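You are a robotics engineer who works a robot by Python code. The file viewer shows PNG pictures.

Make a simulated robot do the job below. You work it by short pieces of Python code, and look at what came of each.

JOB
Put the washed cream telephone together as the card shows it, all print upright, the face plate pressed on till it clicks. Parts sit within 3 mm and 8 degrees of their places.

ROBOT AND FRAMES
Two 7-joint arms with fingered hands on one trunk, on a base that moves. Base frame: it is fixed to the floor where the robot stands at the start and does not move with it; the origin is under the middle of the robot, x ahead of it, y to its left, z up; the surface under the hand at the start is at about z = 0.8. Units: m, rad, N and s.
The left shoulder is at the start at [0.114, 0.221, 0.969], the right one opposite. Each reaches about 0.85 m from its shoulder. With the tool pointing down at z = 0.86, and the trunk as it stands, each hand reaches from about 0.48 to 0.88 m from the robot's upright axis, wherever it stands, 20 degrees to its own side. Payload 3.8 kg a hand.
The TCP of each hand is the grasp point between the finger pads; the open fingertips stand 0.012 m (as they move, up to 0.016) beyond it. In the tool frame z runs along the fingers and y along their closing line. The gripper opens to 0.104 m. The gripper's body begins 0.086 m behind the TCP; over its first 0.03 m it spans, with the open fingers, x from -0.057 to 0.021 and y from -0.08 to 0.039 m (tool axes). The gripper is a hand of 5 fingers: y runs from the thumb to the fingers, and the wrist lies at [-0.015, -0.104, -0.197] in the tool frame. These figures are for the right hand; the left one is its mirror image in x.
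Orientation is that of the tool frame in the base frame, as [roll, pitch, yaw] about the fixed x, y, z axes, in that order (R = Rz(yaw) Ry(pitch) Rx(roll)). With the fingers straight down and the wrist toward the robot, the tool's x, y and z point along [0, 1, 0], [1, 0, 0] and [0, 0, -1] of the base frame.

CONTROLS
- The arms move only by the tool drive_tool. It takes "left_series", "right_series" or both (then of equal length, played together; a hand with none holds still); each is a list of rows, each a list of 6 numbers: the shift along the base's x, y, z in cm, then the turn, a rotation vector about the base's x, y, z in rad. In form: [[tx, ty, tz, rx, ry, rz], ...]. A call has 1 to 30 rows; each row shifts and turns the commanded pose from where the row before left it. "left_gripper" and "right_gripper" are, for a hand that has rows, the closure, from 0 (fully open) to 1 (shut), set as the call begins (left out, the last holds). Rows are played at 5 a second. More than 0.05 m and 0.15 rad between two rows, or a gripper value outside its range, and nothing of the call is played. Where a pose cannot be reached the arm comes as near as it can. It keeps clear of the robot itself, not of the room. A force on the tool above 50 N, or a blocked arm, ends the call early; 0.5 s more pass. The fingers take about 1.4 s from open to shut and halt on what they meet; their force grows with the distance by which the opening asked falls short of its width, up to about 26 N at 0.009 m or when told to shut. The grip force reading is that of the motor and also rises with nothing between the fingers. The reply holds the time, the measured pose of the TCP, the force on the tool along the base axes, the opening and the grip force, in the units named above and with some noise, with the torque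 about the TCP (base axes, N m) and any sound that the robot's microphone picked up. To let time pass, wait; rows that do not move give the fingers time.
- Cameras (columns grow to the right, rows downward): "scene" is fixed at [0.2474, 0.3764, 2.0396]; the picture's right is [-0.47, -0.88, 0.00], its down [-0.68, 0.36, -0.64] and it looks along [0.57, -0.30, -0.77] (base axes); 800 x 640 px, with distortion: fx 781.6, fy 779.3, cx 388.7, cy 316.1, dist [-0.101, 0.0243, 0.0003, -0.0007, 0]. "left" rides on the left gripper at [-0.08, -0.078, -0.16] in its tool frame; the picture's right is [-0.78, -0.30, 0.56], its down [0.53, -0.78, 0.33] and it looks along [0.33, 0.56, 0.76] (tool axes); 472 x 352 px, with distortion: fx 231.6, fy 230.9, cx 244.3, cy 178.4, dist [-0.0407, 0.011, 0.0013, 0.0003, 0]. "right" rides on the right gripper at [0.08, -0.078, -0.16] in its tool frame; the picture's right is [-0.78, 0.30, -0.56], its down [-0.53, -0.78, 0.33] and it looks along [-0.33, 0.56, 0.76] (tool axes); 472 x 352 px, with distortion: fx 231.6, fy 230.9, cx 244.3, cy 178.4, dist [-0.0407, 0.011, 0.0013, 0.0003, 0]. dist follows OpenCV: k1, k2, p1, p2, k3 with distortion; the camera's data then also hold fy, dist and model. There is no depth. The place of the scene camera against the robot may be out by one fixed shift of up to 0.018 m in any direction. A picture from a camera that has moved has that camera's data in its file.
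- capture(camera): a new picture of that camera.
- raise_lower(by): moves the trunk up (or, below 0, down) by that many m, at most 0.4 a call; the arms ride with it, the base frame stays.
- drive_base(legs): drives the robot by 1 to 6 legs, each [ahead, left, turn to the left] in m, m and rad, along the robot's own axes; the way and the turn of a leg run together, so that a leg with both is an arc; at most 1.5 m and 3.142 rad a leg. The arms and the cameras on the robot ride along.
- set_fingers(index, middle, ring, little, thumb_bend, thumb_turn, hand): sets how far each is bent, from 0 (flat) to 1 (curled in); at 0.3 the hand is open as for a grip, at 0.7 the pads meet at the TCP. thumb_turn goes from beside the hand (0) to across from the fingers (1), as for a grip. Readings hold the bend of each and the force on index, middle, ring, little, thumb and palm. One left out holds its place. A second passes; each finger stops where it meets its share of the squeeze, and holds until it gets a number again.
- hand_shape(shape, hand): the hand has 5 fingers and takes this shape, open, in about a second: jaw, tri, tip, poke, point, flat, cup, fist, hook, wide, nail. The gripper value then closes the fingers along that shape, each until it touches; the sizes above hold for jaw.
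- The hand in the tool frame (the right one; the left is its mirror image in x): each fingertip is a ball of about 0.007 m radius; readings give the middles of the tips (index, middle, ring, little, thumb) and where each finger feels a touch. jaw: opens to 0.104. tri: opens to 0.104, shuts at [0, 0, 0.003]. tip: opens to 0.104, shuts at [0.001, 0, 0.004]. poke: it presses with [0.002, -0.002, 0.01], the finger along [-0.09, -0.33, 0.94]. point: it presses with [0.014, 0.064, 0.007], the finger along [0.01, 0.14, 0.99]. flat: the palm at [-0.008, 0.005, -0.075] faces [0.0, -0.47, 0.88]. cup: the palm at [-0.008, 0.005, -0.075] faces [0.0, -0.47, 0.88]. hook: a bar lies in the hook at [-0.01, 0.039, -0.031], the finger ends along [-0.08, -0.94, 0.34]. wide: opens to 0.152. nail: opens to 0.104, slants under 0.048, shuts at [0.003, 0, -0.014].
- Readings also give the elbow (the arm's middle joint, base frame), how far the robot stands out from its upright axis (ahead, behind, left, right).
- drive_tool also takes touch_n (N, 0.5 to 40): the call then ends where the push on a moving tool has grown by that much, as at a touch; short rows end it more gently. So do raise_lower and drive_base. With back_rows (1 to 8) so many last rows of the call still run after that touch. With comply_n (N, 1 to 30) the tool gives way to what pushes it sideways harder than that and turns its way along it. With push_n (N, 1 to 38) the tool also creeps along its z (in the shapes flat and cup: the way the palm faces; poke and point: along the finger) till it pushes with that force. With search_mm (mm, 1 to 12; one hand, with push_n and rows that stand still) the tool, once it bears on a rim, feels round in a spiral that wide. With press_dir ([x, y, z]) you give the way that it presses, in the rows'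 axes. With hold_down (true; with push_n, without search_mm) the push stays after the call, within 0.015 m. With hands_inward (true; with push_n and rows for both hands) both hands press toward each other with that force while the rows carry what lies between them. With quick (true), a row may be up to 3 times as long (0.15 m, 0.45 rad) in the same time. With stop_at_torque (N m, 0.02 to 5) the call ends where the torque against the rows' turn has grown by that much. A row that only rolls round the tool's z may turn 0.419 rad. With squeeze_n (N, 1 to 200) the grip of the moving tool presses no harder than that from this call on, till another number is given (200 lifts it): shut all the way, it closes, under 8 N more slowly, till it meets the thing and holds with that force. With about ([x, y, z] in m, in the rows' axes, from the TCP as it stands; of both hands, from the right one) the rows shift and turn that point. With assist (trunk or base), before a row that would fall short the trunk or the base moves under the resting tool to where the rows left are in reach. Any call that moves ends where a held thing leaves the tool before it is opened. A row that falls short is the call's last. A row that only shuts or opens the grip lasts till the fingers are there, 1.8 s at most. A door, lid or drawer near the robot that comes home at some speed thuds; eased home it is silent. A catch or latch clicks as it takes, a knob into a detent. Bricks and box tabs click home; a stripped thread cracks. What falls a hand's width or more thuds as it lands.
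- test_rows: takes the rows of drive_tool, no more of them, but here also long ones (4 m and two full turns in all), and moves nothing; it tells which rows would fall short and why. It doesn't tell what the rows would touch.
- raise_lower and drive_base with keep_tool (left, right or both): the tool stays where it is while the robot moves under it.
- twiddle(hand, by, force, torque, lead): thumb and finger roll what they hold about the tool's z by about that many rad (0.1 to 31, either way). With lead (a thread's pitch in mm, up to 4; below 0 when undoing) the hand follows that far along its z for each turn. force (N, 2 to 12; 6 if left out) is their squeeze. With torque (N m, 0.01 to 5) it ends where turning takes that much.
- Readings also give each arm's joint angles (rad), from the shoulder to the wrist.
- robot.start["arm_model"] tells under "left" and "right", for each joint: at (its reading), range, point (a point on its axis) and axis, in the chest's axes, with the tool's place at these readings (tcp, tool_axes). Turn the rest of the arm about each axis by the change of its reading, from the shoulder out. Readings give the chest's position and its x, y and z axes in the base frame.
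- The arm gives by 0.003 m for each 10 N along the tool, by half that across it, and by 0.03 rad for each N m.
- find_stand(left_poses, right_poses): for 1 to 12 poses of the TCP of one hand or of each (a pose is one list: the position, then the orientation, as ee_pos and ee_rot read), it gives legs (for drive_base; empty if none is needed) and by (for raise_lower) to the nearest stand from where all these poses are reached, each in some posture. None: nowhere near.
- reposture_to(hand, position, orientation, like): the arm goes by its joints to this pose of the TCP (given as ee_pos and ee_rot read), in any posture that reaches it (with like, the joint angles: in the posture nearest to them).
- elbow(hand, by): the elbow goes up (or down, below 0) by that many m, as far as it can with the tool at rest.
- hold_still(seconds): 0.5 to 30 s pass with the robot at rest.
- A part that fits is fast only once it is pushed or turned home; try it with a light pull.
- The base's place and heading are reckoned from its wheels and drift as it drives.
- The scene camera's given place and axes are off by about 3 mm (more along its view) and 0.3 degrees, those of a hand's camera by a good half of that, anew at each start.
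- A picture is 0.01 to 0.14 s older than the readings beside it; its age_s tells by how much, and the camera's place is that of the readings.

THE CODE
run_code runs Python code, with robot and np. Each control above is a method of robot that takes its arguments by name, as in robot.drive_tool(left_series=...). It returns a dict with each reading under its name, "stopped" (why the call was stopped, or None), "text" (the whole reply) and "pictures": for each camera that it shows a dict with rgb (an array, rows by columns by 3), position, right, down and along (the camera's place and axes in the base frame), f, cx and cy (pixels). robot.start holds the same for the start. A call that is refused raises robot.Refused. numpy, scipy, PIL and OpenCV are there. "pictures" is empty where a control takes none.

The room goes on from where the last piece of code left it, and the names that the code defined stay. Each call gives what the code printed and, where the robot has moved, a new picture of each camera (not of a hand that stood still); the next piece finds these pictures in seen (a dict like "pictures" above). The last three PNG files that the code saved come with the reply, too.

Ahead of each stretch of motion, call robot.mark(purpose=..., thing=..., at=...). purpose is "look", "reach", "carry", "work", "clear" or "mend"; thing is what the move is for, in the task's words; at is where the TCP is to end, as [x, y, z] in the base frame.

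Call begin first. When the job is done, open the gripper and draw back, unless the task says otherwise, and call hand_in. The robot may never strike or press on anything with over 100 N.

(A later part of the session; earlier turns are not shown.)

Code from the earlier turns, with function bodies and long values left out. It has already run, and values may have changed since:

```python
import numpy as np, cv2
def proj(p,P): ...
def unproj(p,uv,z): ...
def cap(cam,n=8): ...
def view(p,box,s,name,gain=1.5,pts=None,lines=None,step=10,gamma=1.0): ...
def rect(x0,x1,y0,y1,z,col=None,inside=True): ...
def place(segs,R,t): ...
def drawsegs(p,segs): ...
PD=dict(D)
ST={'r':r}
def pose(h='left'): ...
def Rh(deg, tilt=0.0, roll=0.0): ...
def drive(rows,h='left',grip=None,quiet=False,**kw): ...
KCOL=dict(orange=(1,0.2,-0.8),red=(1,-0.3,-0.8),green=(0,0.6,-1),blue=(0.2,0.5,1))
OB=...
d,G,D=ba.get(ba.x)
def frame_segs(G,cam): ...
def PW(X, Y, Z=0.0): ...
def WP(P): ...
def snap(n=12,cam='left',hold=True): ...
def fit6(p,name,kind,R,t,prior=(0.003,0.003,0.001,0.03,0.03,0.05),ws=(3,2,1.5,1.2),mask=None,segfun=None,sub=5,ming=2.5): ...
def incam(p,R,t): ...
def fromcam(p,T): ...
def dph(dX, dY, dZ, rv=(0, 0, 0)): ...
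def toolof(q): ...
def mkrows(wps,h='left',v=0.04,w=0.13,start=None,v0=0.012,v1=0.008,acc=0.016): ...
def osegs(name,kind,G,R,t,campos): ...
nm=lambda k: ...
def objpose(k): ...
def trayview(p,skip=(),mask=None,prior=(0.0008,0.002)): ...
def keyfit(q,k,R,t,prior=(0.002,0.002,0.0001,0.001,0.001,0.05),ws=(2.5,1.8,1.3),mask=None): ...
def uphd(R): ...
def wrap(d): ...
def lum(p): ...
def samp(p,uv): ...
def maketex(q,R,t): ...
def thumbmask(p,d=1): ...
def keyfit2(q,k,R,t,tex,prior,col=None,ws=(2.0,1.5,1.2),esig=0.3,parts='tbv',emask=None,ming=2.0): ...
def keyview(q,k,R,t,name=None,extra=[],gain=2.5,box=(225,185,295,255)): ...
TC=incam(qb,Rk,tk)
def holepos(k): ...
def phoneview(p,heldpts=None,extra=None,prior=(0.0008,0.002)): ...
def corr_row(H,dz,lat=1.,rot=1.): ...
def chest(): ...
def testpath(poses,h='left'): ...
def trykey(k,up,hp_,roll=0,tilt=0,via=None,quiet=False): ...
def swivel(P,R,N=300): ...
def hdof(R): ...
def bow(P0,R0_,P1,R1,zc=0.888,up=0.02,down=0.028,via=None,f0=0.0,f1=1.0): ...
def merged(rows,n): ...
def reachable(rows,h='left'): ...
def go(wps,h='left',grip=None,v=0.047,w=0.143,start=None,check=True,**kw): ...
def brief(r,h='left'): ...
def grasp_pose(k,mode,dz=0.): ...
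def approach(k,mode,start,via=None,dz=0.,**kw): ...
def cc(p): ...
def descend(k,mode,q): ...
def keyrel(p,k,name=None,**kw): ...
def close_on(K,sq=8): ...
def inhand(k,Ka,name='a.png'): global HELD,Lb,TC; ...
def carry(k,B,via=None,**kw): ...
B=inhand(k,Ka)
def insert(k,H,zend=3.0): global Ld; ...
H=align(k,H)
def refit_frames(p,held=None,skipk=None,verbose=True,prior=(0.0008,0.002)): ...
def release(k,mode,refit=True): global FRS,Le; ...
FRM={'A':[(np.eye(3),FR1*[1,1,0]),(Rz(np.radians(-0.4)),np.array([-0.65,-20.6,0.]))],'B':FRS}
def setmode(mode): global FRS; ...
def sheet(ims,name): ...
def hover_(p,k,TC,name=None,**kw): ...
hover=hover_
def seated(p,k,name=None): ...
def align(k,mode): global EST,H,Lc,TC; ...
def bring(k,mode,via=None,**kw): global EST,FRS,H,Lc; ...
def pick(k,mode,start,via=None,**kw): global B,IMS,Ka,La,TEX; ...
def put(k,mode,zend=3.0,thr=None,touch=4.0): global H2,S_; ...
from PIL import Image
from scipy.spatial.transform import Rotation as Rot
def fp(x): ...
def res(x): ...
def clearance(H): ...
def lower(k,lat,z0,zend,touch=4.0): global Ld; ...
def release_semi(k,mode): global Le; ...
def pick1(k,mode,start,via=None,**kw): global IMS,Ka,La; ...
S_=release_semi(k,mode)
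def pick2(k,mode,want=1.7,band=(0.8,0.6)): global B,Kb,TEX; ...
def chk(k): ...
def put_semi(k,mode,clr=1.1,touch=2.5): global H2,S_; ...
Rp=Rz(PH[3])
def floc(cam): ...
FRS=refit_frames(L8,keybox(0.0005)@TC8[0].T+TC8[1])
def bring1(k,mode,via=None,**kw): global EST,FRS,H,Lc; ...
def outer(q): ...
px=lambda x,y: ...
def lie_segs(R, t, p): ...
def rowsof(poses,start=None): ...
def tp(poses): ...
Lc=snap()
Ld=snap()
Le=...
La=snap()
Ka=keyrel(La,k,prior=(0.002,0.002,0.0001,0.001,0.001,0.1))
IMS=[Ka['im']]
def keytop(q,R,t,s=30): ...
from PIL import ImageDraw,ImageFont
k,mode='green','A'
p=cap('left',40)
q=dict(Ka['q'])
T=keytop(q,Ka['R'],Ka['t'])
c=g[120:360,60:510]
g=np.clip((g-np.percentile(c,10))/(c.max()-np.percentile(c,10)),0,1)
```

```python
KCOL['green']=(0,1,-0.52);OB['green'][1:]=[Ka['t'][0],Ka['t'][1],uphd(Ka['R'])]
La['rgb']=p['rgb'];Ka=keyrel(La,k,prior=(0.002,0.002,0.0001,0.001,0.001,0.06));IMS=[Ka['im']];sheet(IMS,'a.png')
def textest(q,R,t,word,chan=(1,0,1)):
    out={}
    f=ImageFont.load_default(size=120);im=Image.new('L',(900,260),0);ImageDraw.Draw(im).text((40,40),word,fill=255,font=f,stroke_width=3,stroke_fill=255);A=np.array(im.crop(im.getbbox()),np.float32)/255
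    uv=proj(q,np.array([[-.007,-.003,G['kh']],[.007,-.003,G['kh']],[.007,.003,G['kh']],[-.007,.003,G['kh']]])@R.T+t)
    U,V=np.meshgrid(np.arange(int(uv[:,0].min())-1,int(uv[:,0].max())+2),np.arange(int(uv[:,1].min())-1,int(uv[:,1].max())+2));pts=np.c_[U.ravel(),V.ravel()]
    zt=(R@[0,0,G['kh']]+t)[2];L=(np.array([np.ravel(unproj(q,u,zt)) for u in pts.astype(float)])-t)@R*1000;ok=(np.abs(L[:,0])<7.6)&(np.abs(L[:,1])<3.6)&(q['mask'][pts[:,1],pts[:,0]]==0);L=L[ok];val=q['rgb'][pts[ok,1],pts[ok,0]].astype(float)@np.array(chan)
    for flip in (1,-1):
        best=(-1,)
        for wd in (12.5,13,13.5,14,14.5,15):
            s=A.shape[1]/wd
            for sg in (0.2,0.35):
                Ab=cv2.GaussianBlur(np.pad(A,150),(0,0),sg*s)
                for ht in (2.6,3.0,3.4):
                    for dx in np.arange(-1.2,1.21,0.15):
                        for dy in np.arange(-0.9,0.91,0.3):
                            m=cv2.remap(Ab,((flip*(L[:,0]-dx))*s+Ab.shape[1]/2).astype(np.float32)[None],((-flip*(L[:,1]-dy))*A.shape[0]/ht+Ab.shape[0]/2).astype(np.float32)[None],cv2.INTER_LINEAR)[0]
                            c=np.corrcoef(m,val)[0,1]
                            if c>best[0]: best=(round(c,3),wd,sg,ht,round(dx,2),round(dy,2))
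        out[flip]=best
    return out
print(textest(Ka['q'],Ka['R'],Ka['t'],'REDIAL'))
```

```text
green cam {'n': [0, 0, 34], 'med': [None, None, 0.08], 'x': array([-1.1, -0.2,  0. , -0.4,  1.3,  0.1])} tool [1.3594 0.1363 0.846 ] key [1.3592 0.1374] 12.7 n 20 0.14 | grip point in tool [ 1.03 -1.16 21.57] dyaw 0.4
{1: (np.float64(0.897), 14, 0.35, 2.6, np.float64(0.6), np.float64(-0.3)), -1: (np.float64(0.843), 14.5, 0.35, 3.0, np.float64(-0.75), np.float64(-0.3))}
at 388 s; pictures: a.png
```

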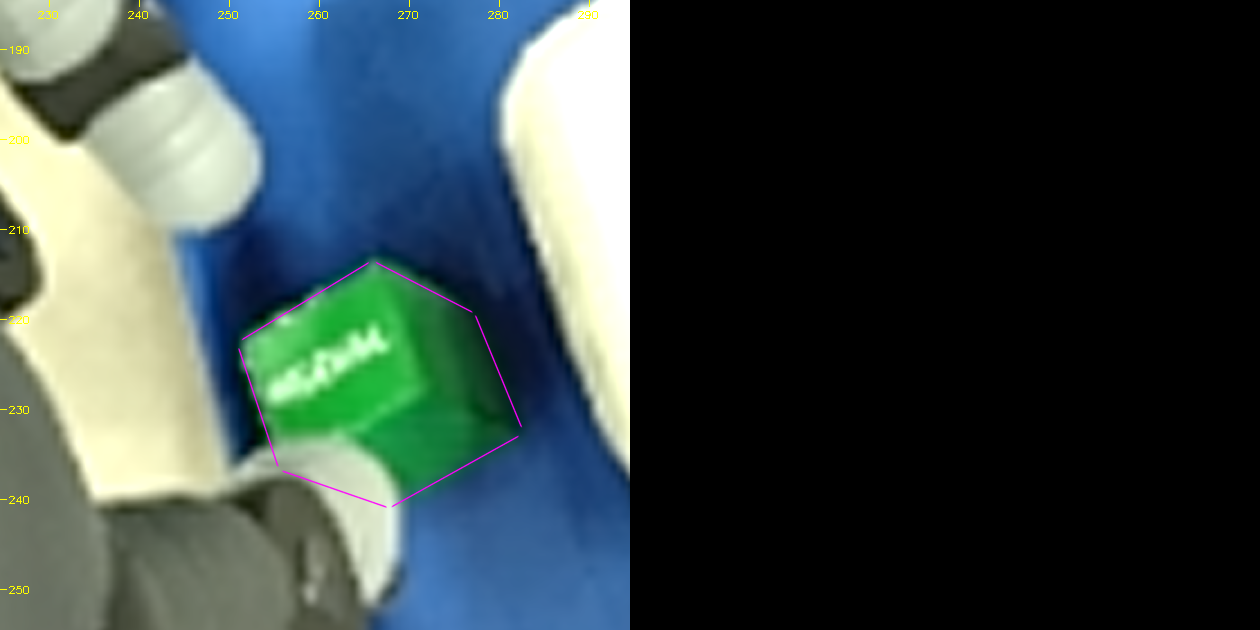

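```python
def hole_segs(R,t,p):
    s=frame_segs(G,R.T@(p['position']-t))[4:36]
    if WP(t)[1]<0:
        o=rect(-G['fa'],G['fa'],-G['fb'],G['fb'],G['fh'],(1,1,1));f=o[0];s=s+[(np.array([0.02,f[0][1],f[0][2]]),f[1],f[2]),o[1]]
    return place(s,R,t)
pick2(k,mode,want=0.8,band=(1.0,0.6))
Rk_,tk_=fromcam(B['q'],TC);print(textest(B['q'],Rk_,tk_,'REDIAL'))
if B['top']>1.7: sheet(IMS,'a.png');raise RuntimeError('high')
bring1(k,mode,via=(1.38,0.0,-55));outer(H['q']);sheet(IMS+[H['im']],'a.png');print(textest(H['q'],H['R'],H['t'],'REDIAL'))
```

```text
top before closing: reading 0.12 key fit 3.18 cam -0.01 0.945
t 391.4  P [1.3605 0.1353 0.8258] hd 12.7 w 0.0124 ff [6.5, 0.0, 0.1, 0.0, 6.4, 0.0] elb [1.36 0.43 1.07] q [ 1.13  2.05 -0.77  2.3   1.32 -1.82  2.22] {'left_mean force': [0.14, 0.12, -0.39], 'left_touch': [[-0.0018, 0.0068, 0.0036], None, None, None, [-0.0014, -0.0075, 0.0029]]}
held {'n': 12, 'med': 0.22, 'ncc': np.float64(0.929), 'd': array([ 1.9 , -0.52, -0.05]), 'rot': array([ 0.4,  0.6, -3.8])} bottom in tool [ 0.53 -1.57 21.81] top [ 0.32 -0.75 -0.06]
{1: (np.float64(0.893), 14.5, 0.35, 2.6, np.float64(0.3), np.float64(-0.3)), -1: (np.float64(0.833), 14, 0.35, 3.0, np.float64(-0.45), np.float64(-0.0))}
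t 397.2  P [ 0.7209 -0.066   0.8631] hd -82.1 w 0.0125 ff [6.3, 0.0, 0.0, 0.1, 6.3, 0.0] elb [1.05 0.1  1.01] q [ 2.08  0.04 -1.46  1.46  0.99 -1.7   1.55] {'left_touch': [[-0.0015, 0.0068, 0.0043], None, None, None, [-0.0012, -0.0083, 0.0026]]}
hover: cam [11, 19, 6] [0.13, 0.13, 0.17] ncc 0.871 moved [-0.32  0.    0.06] [-0.  -0.7  0.9] | off hole [ 3.89  2.06 15.53] tilt [ 0.3 -0.9  0.8] (as held [ 3.99  2.06 15.47] )
frame 0 edge 1 [ 0.3  -0.21 -0.28  0.31  0.27 -0.22]
frame 1 edge 0 [-0.83  0.06]
frame 1 edge 1 [ 0.54  0.27  0.03 -0.07]
{1: (np.float64(0.855), 15, 0.35, 3.0, np.float64(1.2), np.float64(-0.3)), -1: (np.float64(0.887), 12.5, 0.35, 2.6, np.float64(0.9), np.float64(-0.3))}
at 398 s; pictures: scene, left, a.png
```

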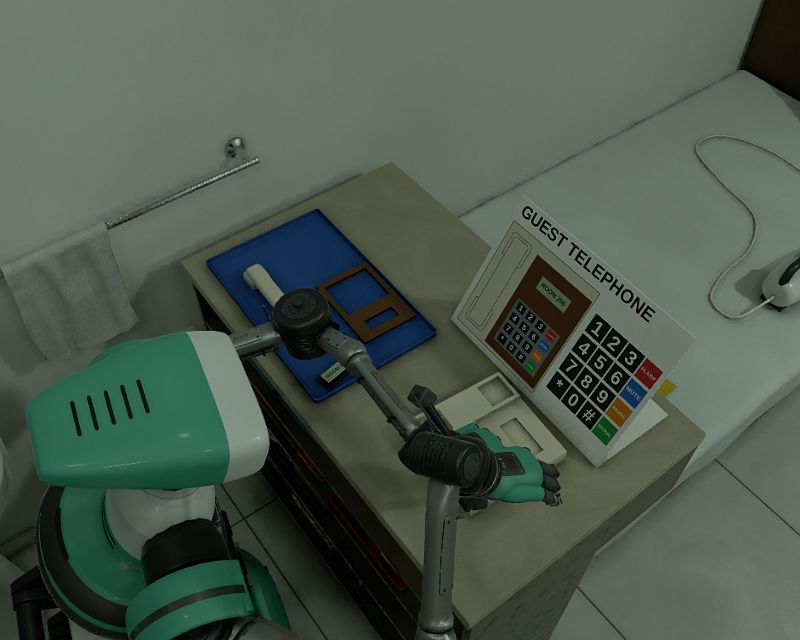

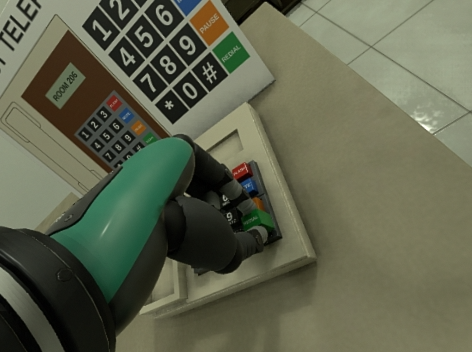

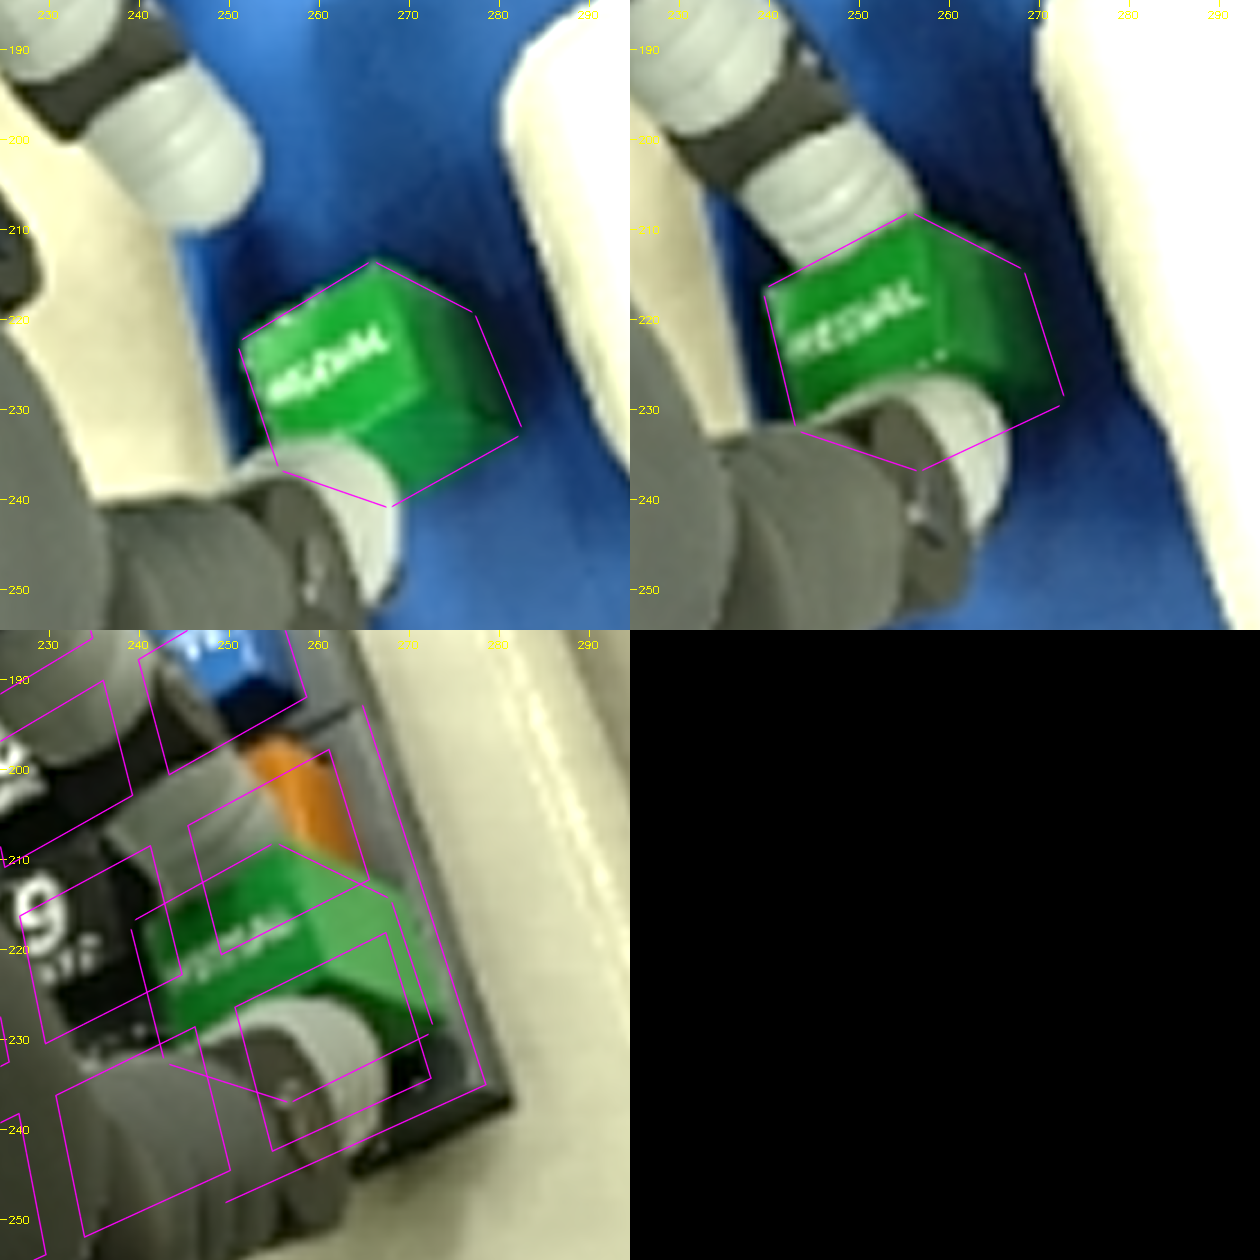

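```python
def greenfit(q,R,t,prior=(0.001,0.001,0.0004,0.02,0.03,0.04)):
    KCOL['green']=(-0.5,1,-0.5)
    return fit6(q,'green','key',R,t,prior=prior,ws=(2.5,1.8,1.3),segfun=lambda R_,t_,p_:osegs('green','key',G,R_,t_,p_['position']),sub=2.0,ming=1.5)
Rn,tn,inf=greenfit(H['q'],H['R'],H['t']);print(inf);hp,Rf=holepos(k);print(WP(tn)-hp,np.degrees(Rot.from_matrix((Rp@Rf).T@Rn).as_rotvec()))
Rn2,tn2,inf=greenfit(B['q'],Rk_,tk_,prior=(0.001,0.001,0.0002,0.01,0.01,0.04));print(inf)
def box_lines(q,R,t):
    c=lambda a,b,z:R@np.array([a*G['ka'],b*G['kb'],z*G['kh']])+t
    L=[[c(-1,-1,1),c(1,-1,1),c(1,1,1),c(-1,1,1),c(-1,-1,1)],[c(1,1,1),c(1,1,0),c(1,-1,0),c(1,-1,1)],[c(1,-1,0),c(-1,-1,0)]]
    return [proj(q,np.array(l)) for l in L]
a_=view(H['q'],(232,200,284,245),14,None,gain=2.5,lines=box_lines(H['q'],Rn,tn));b_=view(B['q'],(232,200,284,245),14,None,gain=3.5,lines=box_lines(B['q'],Rn2,tn2));Image.fromarray(np.hstack([a_,b_])).save('a.png')
```

```text
{'n': 13, 'med': 0.04, 'x': array([-0.0017,  0.0001, -0.0001, -0.0053,  0.0167,  0.0284]), 'sd': array([0.0002, 0.0003, 0.0004, 0.0176, 0.0194, 0.0284])}
[ 5.5602  1.843  15.4414] [ 0.5651 -1.9036  2.4477]
{'n': 13, 'med': 0.19, 'x': array([ 0.0003, -0.0002,  0.    , -0.0003,  0.0019, -0.0066]), 'sd': array([0.0002, 0.0002, 0.0002, 0.0092, 0.0097, 0.0281])}
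at 398 s; pictures: a.png
```

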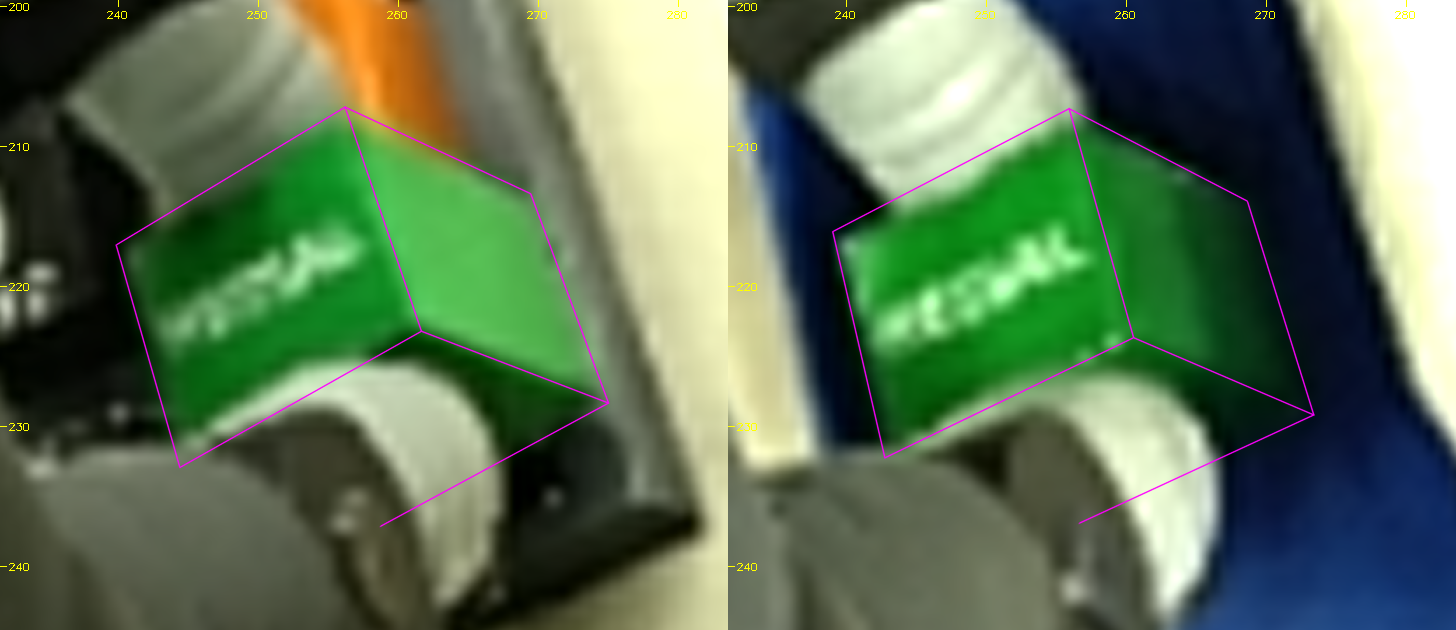

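```python
Rn,tn,inf=greenfit(H['q'],Rn,tn,prior=(0.001,0.001,0.0004,0.015,0.02,0.03));print(WP(tn)-hp,np.degrees(Rot.from_matrix((Rp@Rf).T@Rn).as_rotvec()))
P_,R_=toolof(H['q']);print('top in tool',R_.T@(tn+Rn[:,2]*G['kh']-P_)*1000,'bottom',R_.T@(tn-P_)*1000)
TEX=maketex(H['q'],Rn,tn);TC=incam(H['q'],Rn,tn)
H=hover(Lc,k,TC);EST=[H['e'].copy()]
align(k,mode);print('clear',clearance(H),H['e'][2]);outer(H['q'])
_=view(H['q'],(232,190,292,250),14,'a.png',gain=2.5,lines=box_lines(H['q'],H['R'],H['t'])+drawsegs(H['q'],hole_segs(Rp@FRS[1][0],PW(*FRS[1][1]),H['q'])))
```

```text
[ 5.6425  1.8139 15.4651] [ 0.5908 -2.2344  3.0577]
top in tool [-0.5614 -1.1632 -0.0451] bottom [-1.1002 -1.9099 21.8223]
hover: cam [11, 19, 5] [0.11, 0.11, 0.09] ncc 1.0 moved [0. 0. 0.] [0. 0. 0.] | off hole [ 5.71  1.81 15.47] tilt [ 0.6 -2.2  3.1] (as held [ 5.71  1.81 15.47] )
hover: cam [11, 22, 10] [0.09, 0.07, 0.13] ncc 0.996 moved [ 0.02 -0.   -0.01] [-0.  -0.1  0. ] | off hole [-0.46 -0.95 15.38] tilt [ 0.1 -0.3  0.7] (as held [-0.51 -0.93 15.39] )
clear 4.573464670678764 15.388467529406869
frame 0 edge 1 [ 0.05  0.07 -0.08 -0.12  0.3  -0.53]
frame 1 edge 0 [-0.62  0.06]
frame 1 edge 1 [-0.08  0.11 -0.19  0.46  0.15  0.07  0.17 -0.04]
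at 399 s; pictures: scene, left, a.png
```

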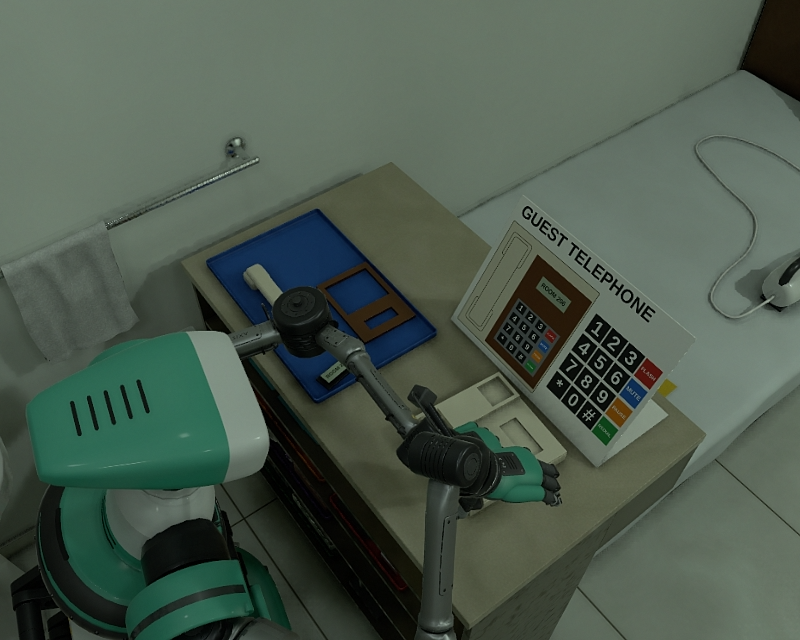

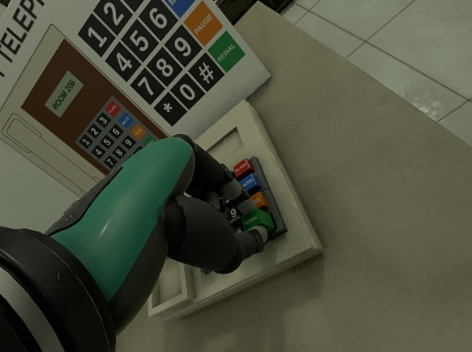

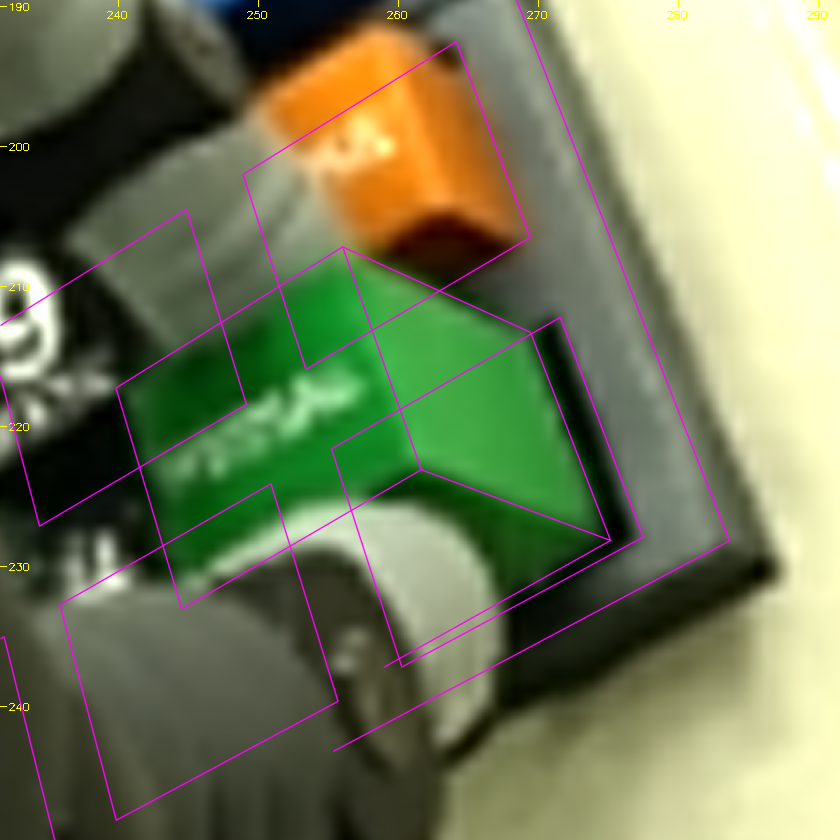

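```python
lower(k,(0.35,0.65),15.2,11.2,2.0)
H2=hover(Ld,k,incam(H['q'],H['R'],H['t']),prior=(0.001,0.001,0.001,0.05,0.08,0.05));c=clearance(H2);F=np.array(ST['r']['left_mean force']);print('clear',c,F)
if H2['e'][2]<11.6 and c>0.25 and F[2]<0.7 and np.abs(H2['e'][:2]).max()<0.8:
    S_=release_semi(k,mode);sheet([H2['im'],S_['im']],'a.png')
else: _=view(H2['q'],(232,190,292,250),14,'a.png',gain=2.5,lines=box_lines(H2['q'],H2['R'],H2['t'])+drawsegs(H2['q'],hole_segs(Rp@FRS[1][0],PW(*FRS[1][1]),H2['q'])))
```

```text
None
t 400.9  P [ 0.7289 -0.0658  0.8596] hd -84.6 w 0.0125 ff [7.7, 0.0, 0.1, 0.0, 6.5, 0.1] elb [1.05 0.1  1.01] q [ 2.07  0.06 -1.47  1.48  1.   -1.7   1.51] {'left_mean force': [-0.18, 0.03, 0.88], 'left_touch': [[-0.0015, 0.0078, 0.0049], None, None, None, [-0.0008, -0.0085, 0.0031]]}
hover: cam [11, 22, 10] [0.12, 0.29, 0.17] ncc 0.996 moved [-0.03 -0.   -0.05] [ 0.  -0.2 -0. ] | off hole [-1.56  0.35 11.57] tilt [ 0.2 -0.6  0.7] (as held [-1.61  0.33 11.62] )
clear 0.8239425465378396 [-0.18  0.03  0.88]
at 401 s; pictures: scene, left, a.png
```

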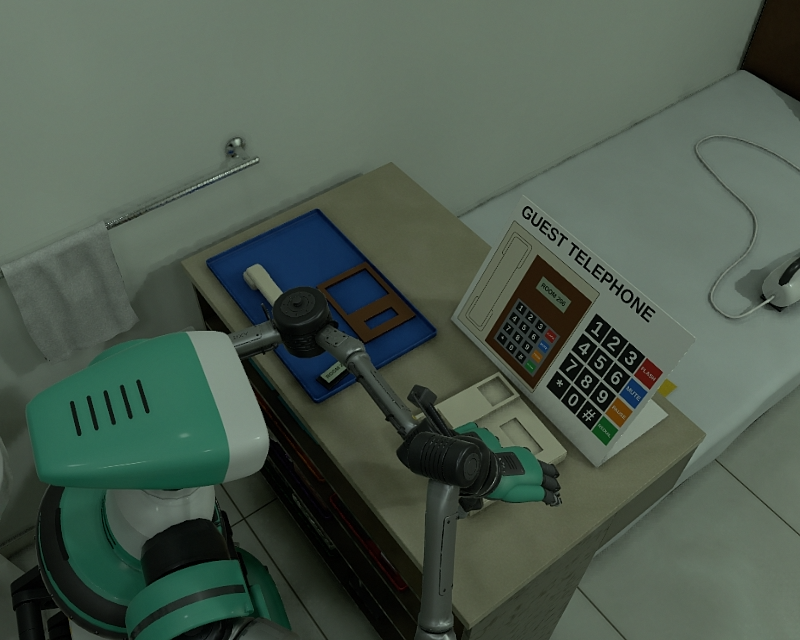

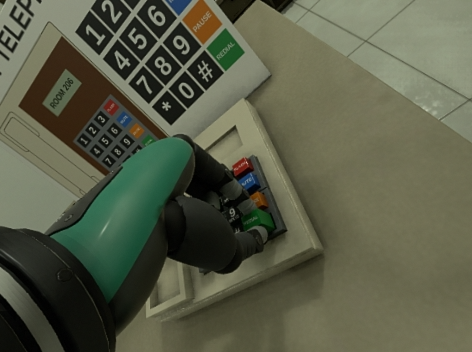

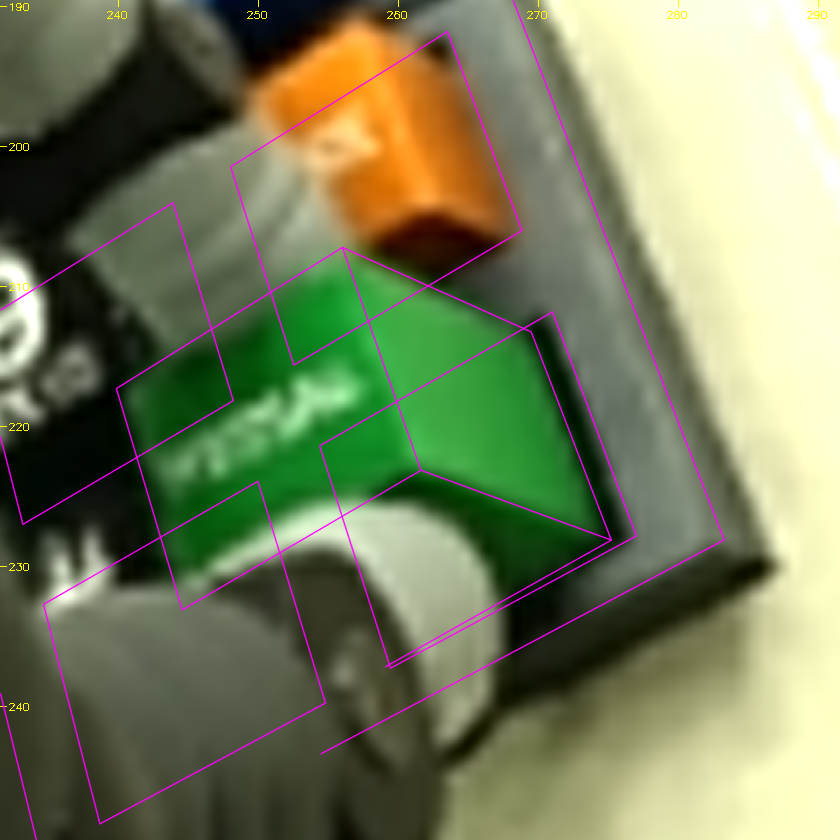

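```python
rv=np.array([3.8,0.4,-0.5]);s=np.cross(np.radians(rv),[0,0,22.])
drive([dph(0.65+s[0]/2,-0.15+s[1]/2,0.25,rv/2),dph(0.65+s[0]/2,-0.15+s[1]/2,0,rv/2),dph(0,0,-0.6),dph(0,0,-0.6)],touch_n=2.0)
Ld=snap();brief(ST['r']);Hp=H2
H2=hover(Ld,k,incam(Hp['q'],Hp['R'],Hp['t']),prior=(0.001,0.001,0.001,0.05,0.08,0.05));c=clearance(H2);F=np.array(ST['r']['left_mean force']);print('clear',c,F)
_=view(H2['q'],(232,190,292,250),14,'a.png',gain=2.5,lines=box_lines(H2['q'],H2['R'],H2['t'])+drawsegs(H2['q'],hole_segs(Rp@FRS[1][0],PW(*FRS[1][1]),H2['q'])))
```

```text
t 402.1  P [ 0.7262 -0.0615  0.8567] hd -85.3 w 0.0124 ff [6.5, 0.1, 0.1, 0.0, 6.4, 0.0] elb [1.05 0.1  1.01] q [ 2.08  0.06 -1.49  1.52  0.94 -1.7   1.54] {'left_touch': [[-0.0014, 0.007, 0.0043], None, None, None, [-0.001, -0.0079, 0.0029]]}
t 402.7  P [ 0.7262 -0.0615  0.8569] hd -85.3 w 0.0124 ff [6.5, 0.0, 0.0, 0.1, 6.4, 0.0] elb [1.05 0.1  1.01] q [ 2.08  0.06 -1.49  1.52  0.94 -1.7   1.54] {'left_mean force': [-0.07, -0.41, -0.35], 'left_touch': [[-0.0007, 0.0064, 0.0039], None, None, None, [-0.0007, -0.0072, 0.0028]]}
hover: cam [10, 20, 7] [0.05, 0.1, 0.17] ncc 0.994 moved [ 0.06  0.1  -0.09] [-0.2 -0.1 -0.5] | off hole [-0.37 -0.42  9.55] tilt [ 3.6 -0.3 -0.4] (as held [-0.46 -0.45  9.63] )
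clear -0.07182830819107977 [-0.07 -0.41 -0.35]
at 403 s; pictures: scene, left, a.png
```

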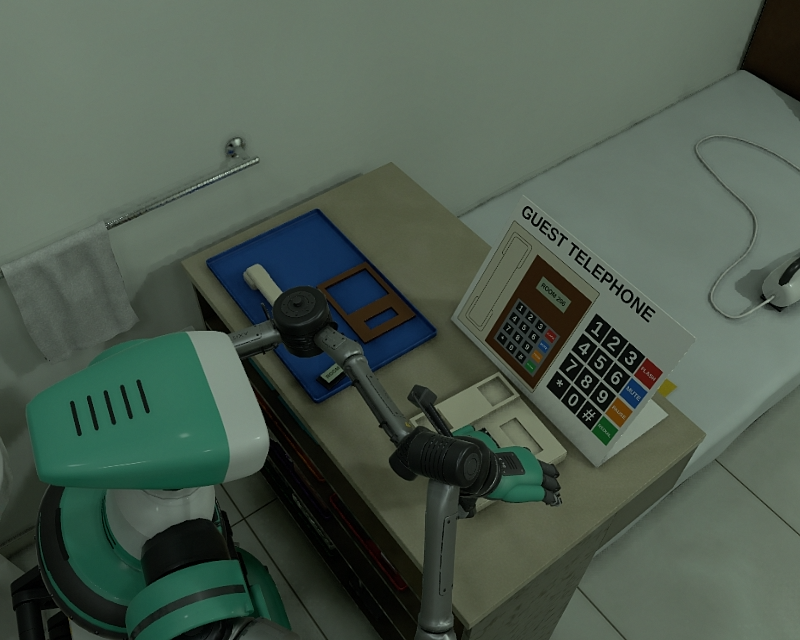

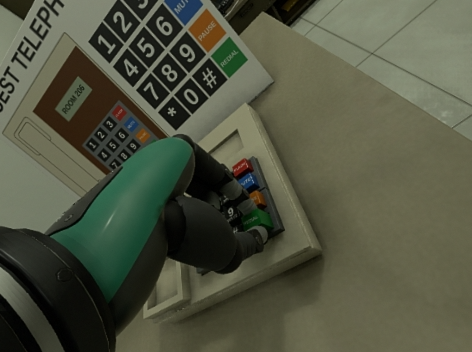

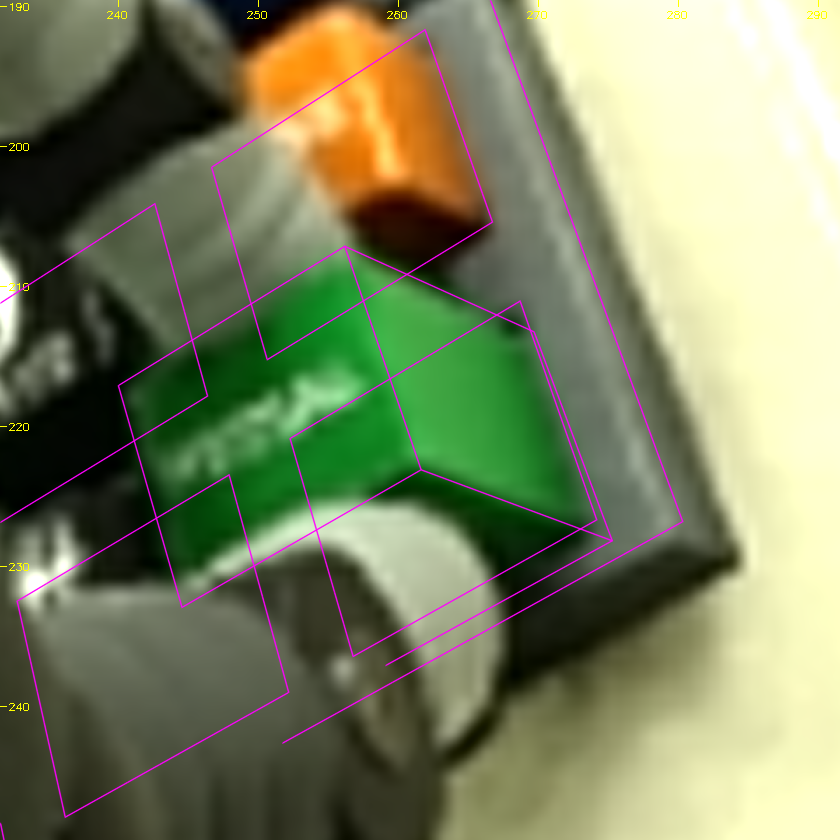

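```python
drive([dph(0,0,0.8)],quiet=True)
S_=release_semi(k,mode);sheet([S_['im']],'a.png')
```

```text
t 405.8  P [ 0.7272 -0.0628  0.8653] hd -85.3 w 0.022 ff [0.0, 0.0, 0.0, 0.0, 0.0, 0.0] elb [1.05 0.1  1.01] q [ 2.08  0.06 -1.48  1.52  0.95 -1.71  1.53] {'left_mean force': [-0.15, -0.27, 0.0]}
frames [([0.11, 23.07, 0.0], np.float64(0.07)), ([0.6, -21.53, 0.0], np.float64(-0.48))] [10, 21, 0, 0]
seat: cam {'n': [10, 21, 7], 'med': [0.05, 0.05, 0.1], 'x': array([-0.2,  0.6, -0.2,  0.7,  0. ,  0.2])} ncc 0.951 off [-0.05 -0.08  1.77]
at 406 s; pictures: scene, left, a.png
```

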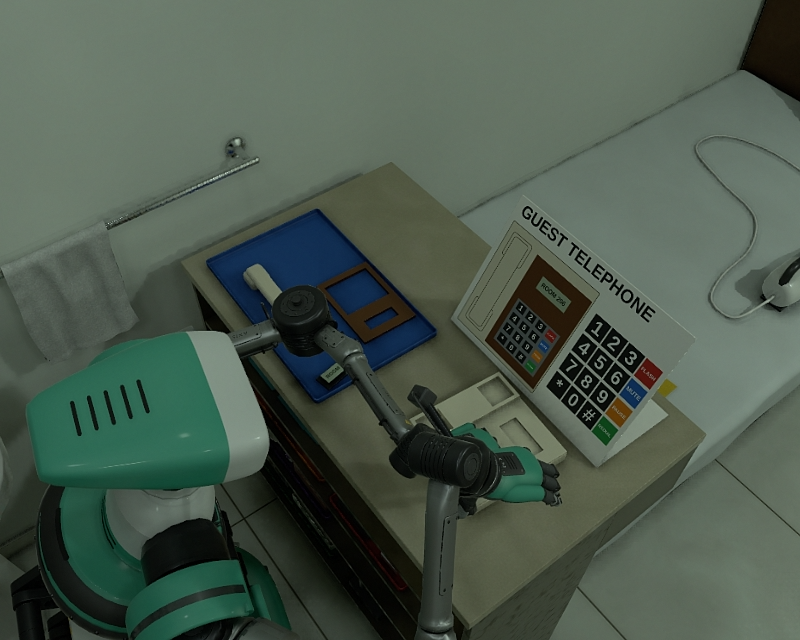

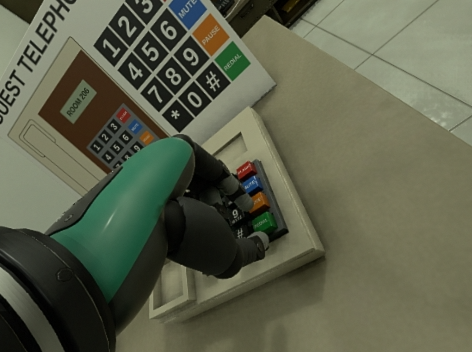

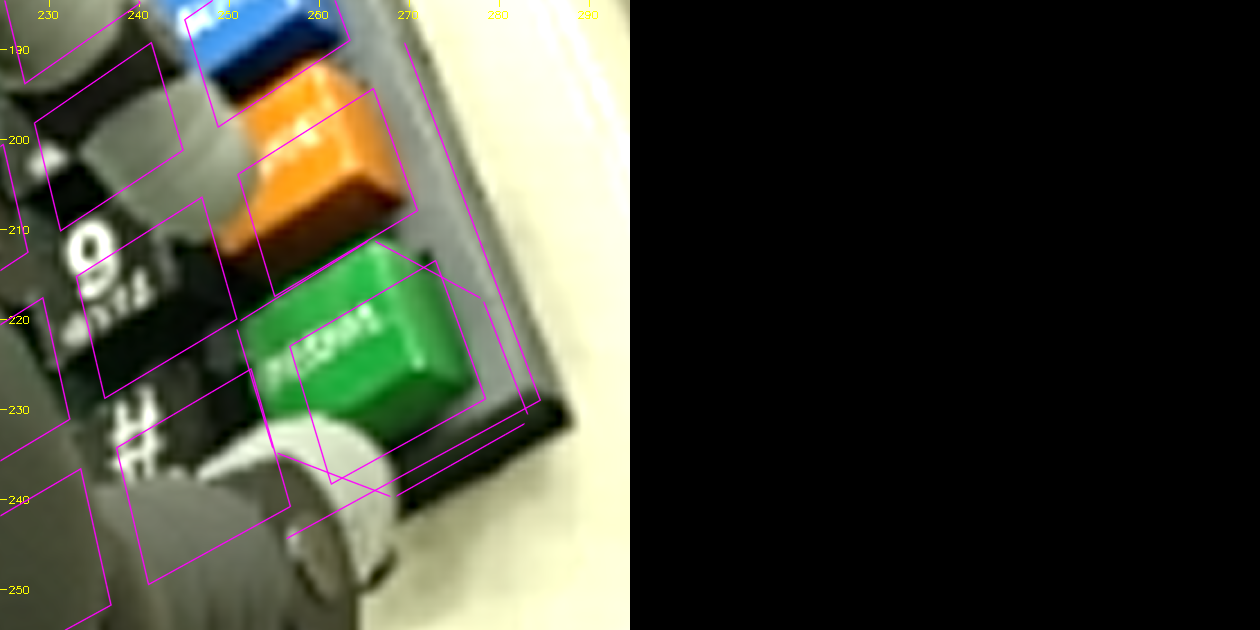

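```python
P0,R0=pose();print(OB['disp'],OB['plate'],PD)
def trypath(wps,start=None):
    rows=mkrows(wps,'left',0.047,0.143,start=start or pose());ok,t=reachable(rows,'left');return ok,t.split('\nleft fingertips')[0][:500],len(rows)
d=OB['disp']
for hd,via in ((19.7,None),(19.7,(1.0,-0.06,-40)),(10,None),(0,None),(-70.3,None)):
    print(hd,trypath(bow(P0,R0,np.array([d[1],d[2],0.822]),Rh(hd),via=via)));print()
```

```text
['disp', np.float64(1.0685568522150237), np.float64(0.040201787001059315), np.float64(19.717614432000186)] ['plate', np.float64(1.2378257976165343), np.float64(-0.08384874363443749), np.float64(187.6368399036733)] {'px': np.float64(24.002713130290594), 'py': np.float64(22.001082757247264), 'kx': np.float64(50.88767653916648), 'ky': np.float64(44.652716539827516), 'h1': np.float64(5.523680195347022), 'dy': np.float64(90.03580064597278), 'dx2': np.float64(40.55073000388431), 'dy2': np.float64(18.663285644482976), 'bx': np.float64(64.86977202934688), 'by0': np.float64(-65.69167460612198), 'by1': np.float64(142.249691946473), 'cx0': np.float64(-131.9870419824704), 'cx1': np.float64(-67.96246611106751), 'cy0': np.float64(-61.88983878139655), 'cy1': np.float64(138.10330741992703), 'h2': np.float64(17.41579392779752), 'qx0': np.float64(-124.77855744959177), 'qx1': np.float64(-74.99822602976064), 'q1': np.float64(-54.91842124766442), 'q2': np.float64(-4.925413900384808), 'q3': np.float64(81.06138206092366), 'q4': np.float64(130.93480440354907)}
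19.7 (True, 'every row is in reach', 18)

19.7 (True, 'every row is in reach', 19)

10 (True, 'every row is in reach', 17)

0 (True, 'every row is in reach', 16)

-70.3 (True, 'every row is in reach', 13)
at 406 s; pictures: scene
```

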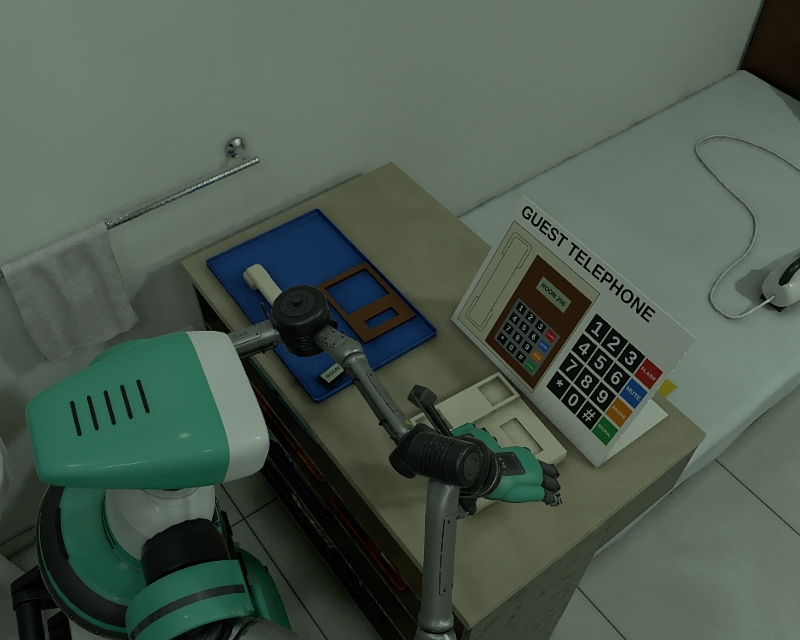

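```python
Rg=Rh(d[3]);Pg=np.array([d[1],d[2],0.822]);robot.mark(purpose='reach',thing='display',at=[float(v) for v in Pg])
st=toolof(S_['q'])
go(bow(*st,Pg+[0,0,0.035],Rg,up=0.012,down=0.01),start=st)
ST['r']=robot.hand_shape(shape='nail',hand='left');print(ST['r']['text'][:750])
La=snap(hold=False)
```

```text
t 409.8  P [1.0683 0.0408 0.8571] hd 19.7 w 0.0217 ff [0.1, 0.1, 0.0, 0.0, 0.0, 0.1] elb [1.24 0.19 1.13] q [ 2.74  0.68 -2.22  1.96  2.01 -1.94  3.  ] 
time: 410.7
left_ee_pos: [1.0682, 0.0408, 0.8573]
left_ee_rot: [3.138, -0.002, 1.915]
left_wrist_force: [0.6, -0.6, -0.1]
left_ft_torque: [0.02, -0.03, -0.01]
left_gripper_width: 0.0959
left_grip_force: 0.1
left_shape: nail
left_bend: [0.32, 0.93, 0.95, 0.96, 0.34, 0.98]
left_finger forces: [0.0, 0.0, 0.0, 0.1, 0.0, 0.0]
left_fingertips: [[-0.0009, 0.0563, 0.0029], [0.0092, -0.0038, -0.0472], [0.0253, -0.0079, -0.0557], [0.0367, -0.0081, -0.062], [0.0003, -0.058, 0.0016]]
left_joint angles: [2.742, 0.679, -2.218, 1.962, 2.014, -1.937, 2.997]
left_elbow: [1.2378, 0.19, 1.1296]
right_ee_pos: [0.5988, 0.0006, 1.0754]
right_ee_rot: [-3.14, -0.002, -0.082]
right_wrist_force: [-0.2, -0.1, -0.3]
right_ft_torque: [0.01, 0.02, 0.02]
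right_gripper_wi
at 411 s; pictures: scene, left
```

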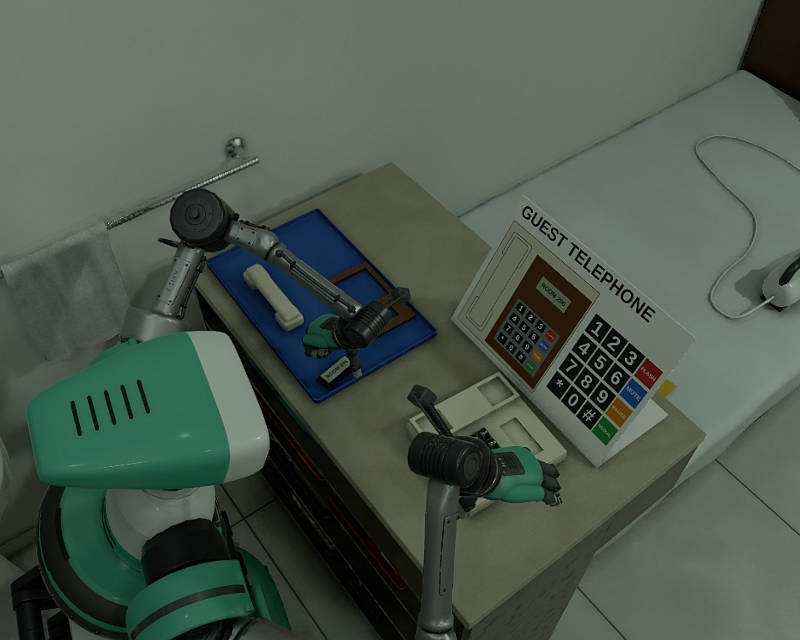

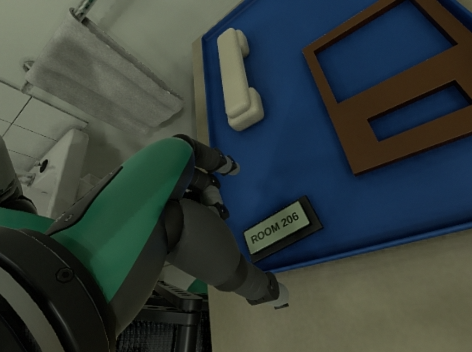

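```python
La=snap(n=20,hold=False);qa=trayview(La,skip=['disp'],prior=(0.0006,0.0015));print(qa['inf'],toolof(qa)[0])
RD,tD,inf=fit6(qa,'disp','disp',*objpose('disp'),prior=(0.002,0.002,0.0002,0.002,0.002,0.03));print(tD,uphd(RD),inf)
a_=view(qa,(230,180,340,280),10,'a.png',gain=2.5,lines=drawsegs(qa,osegs('disp','disp',G,RD,tD,qa['position'])))
a_=view(qa,(230,180,340,280),10,'b.png',gain=4.5)
a_=view(qa,(290,0,472,190),6,'c.png',gain=3.0);L_plate=qa
```

```text
{'n': [88, 0, 19], 'med': [0.15, None, 0.8], 'x': array([-0.6, -0.7,  0.7,  0.2, -0. ,  0.5])} [1.0697 0.0415 0.8581]
[1.0688 0.0397 0.8042] 19.440920661565244 {'n': 70, 'med': 0.14, 'x': array([ 0.0002, -0.0005, -0.0003, -0.0006, -0.    , -0.0048]), 'sd': array([0.0001, 0.0001, 0.0002, 0.0019, 0.0019, 0.0023])}
at 411 s; pictures: a.png, b.png, c.png
```

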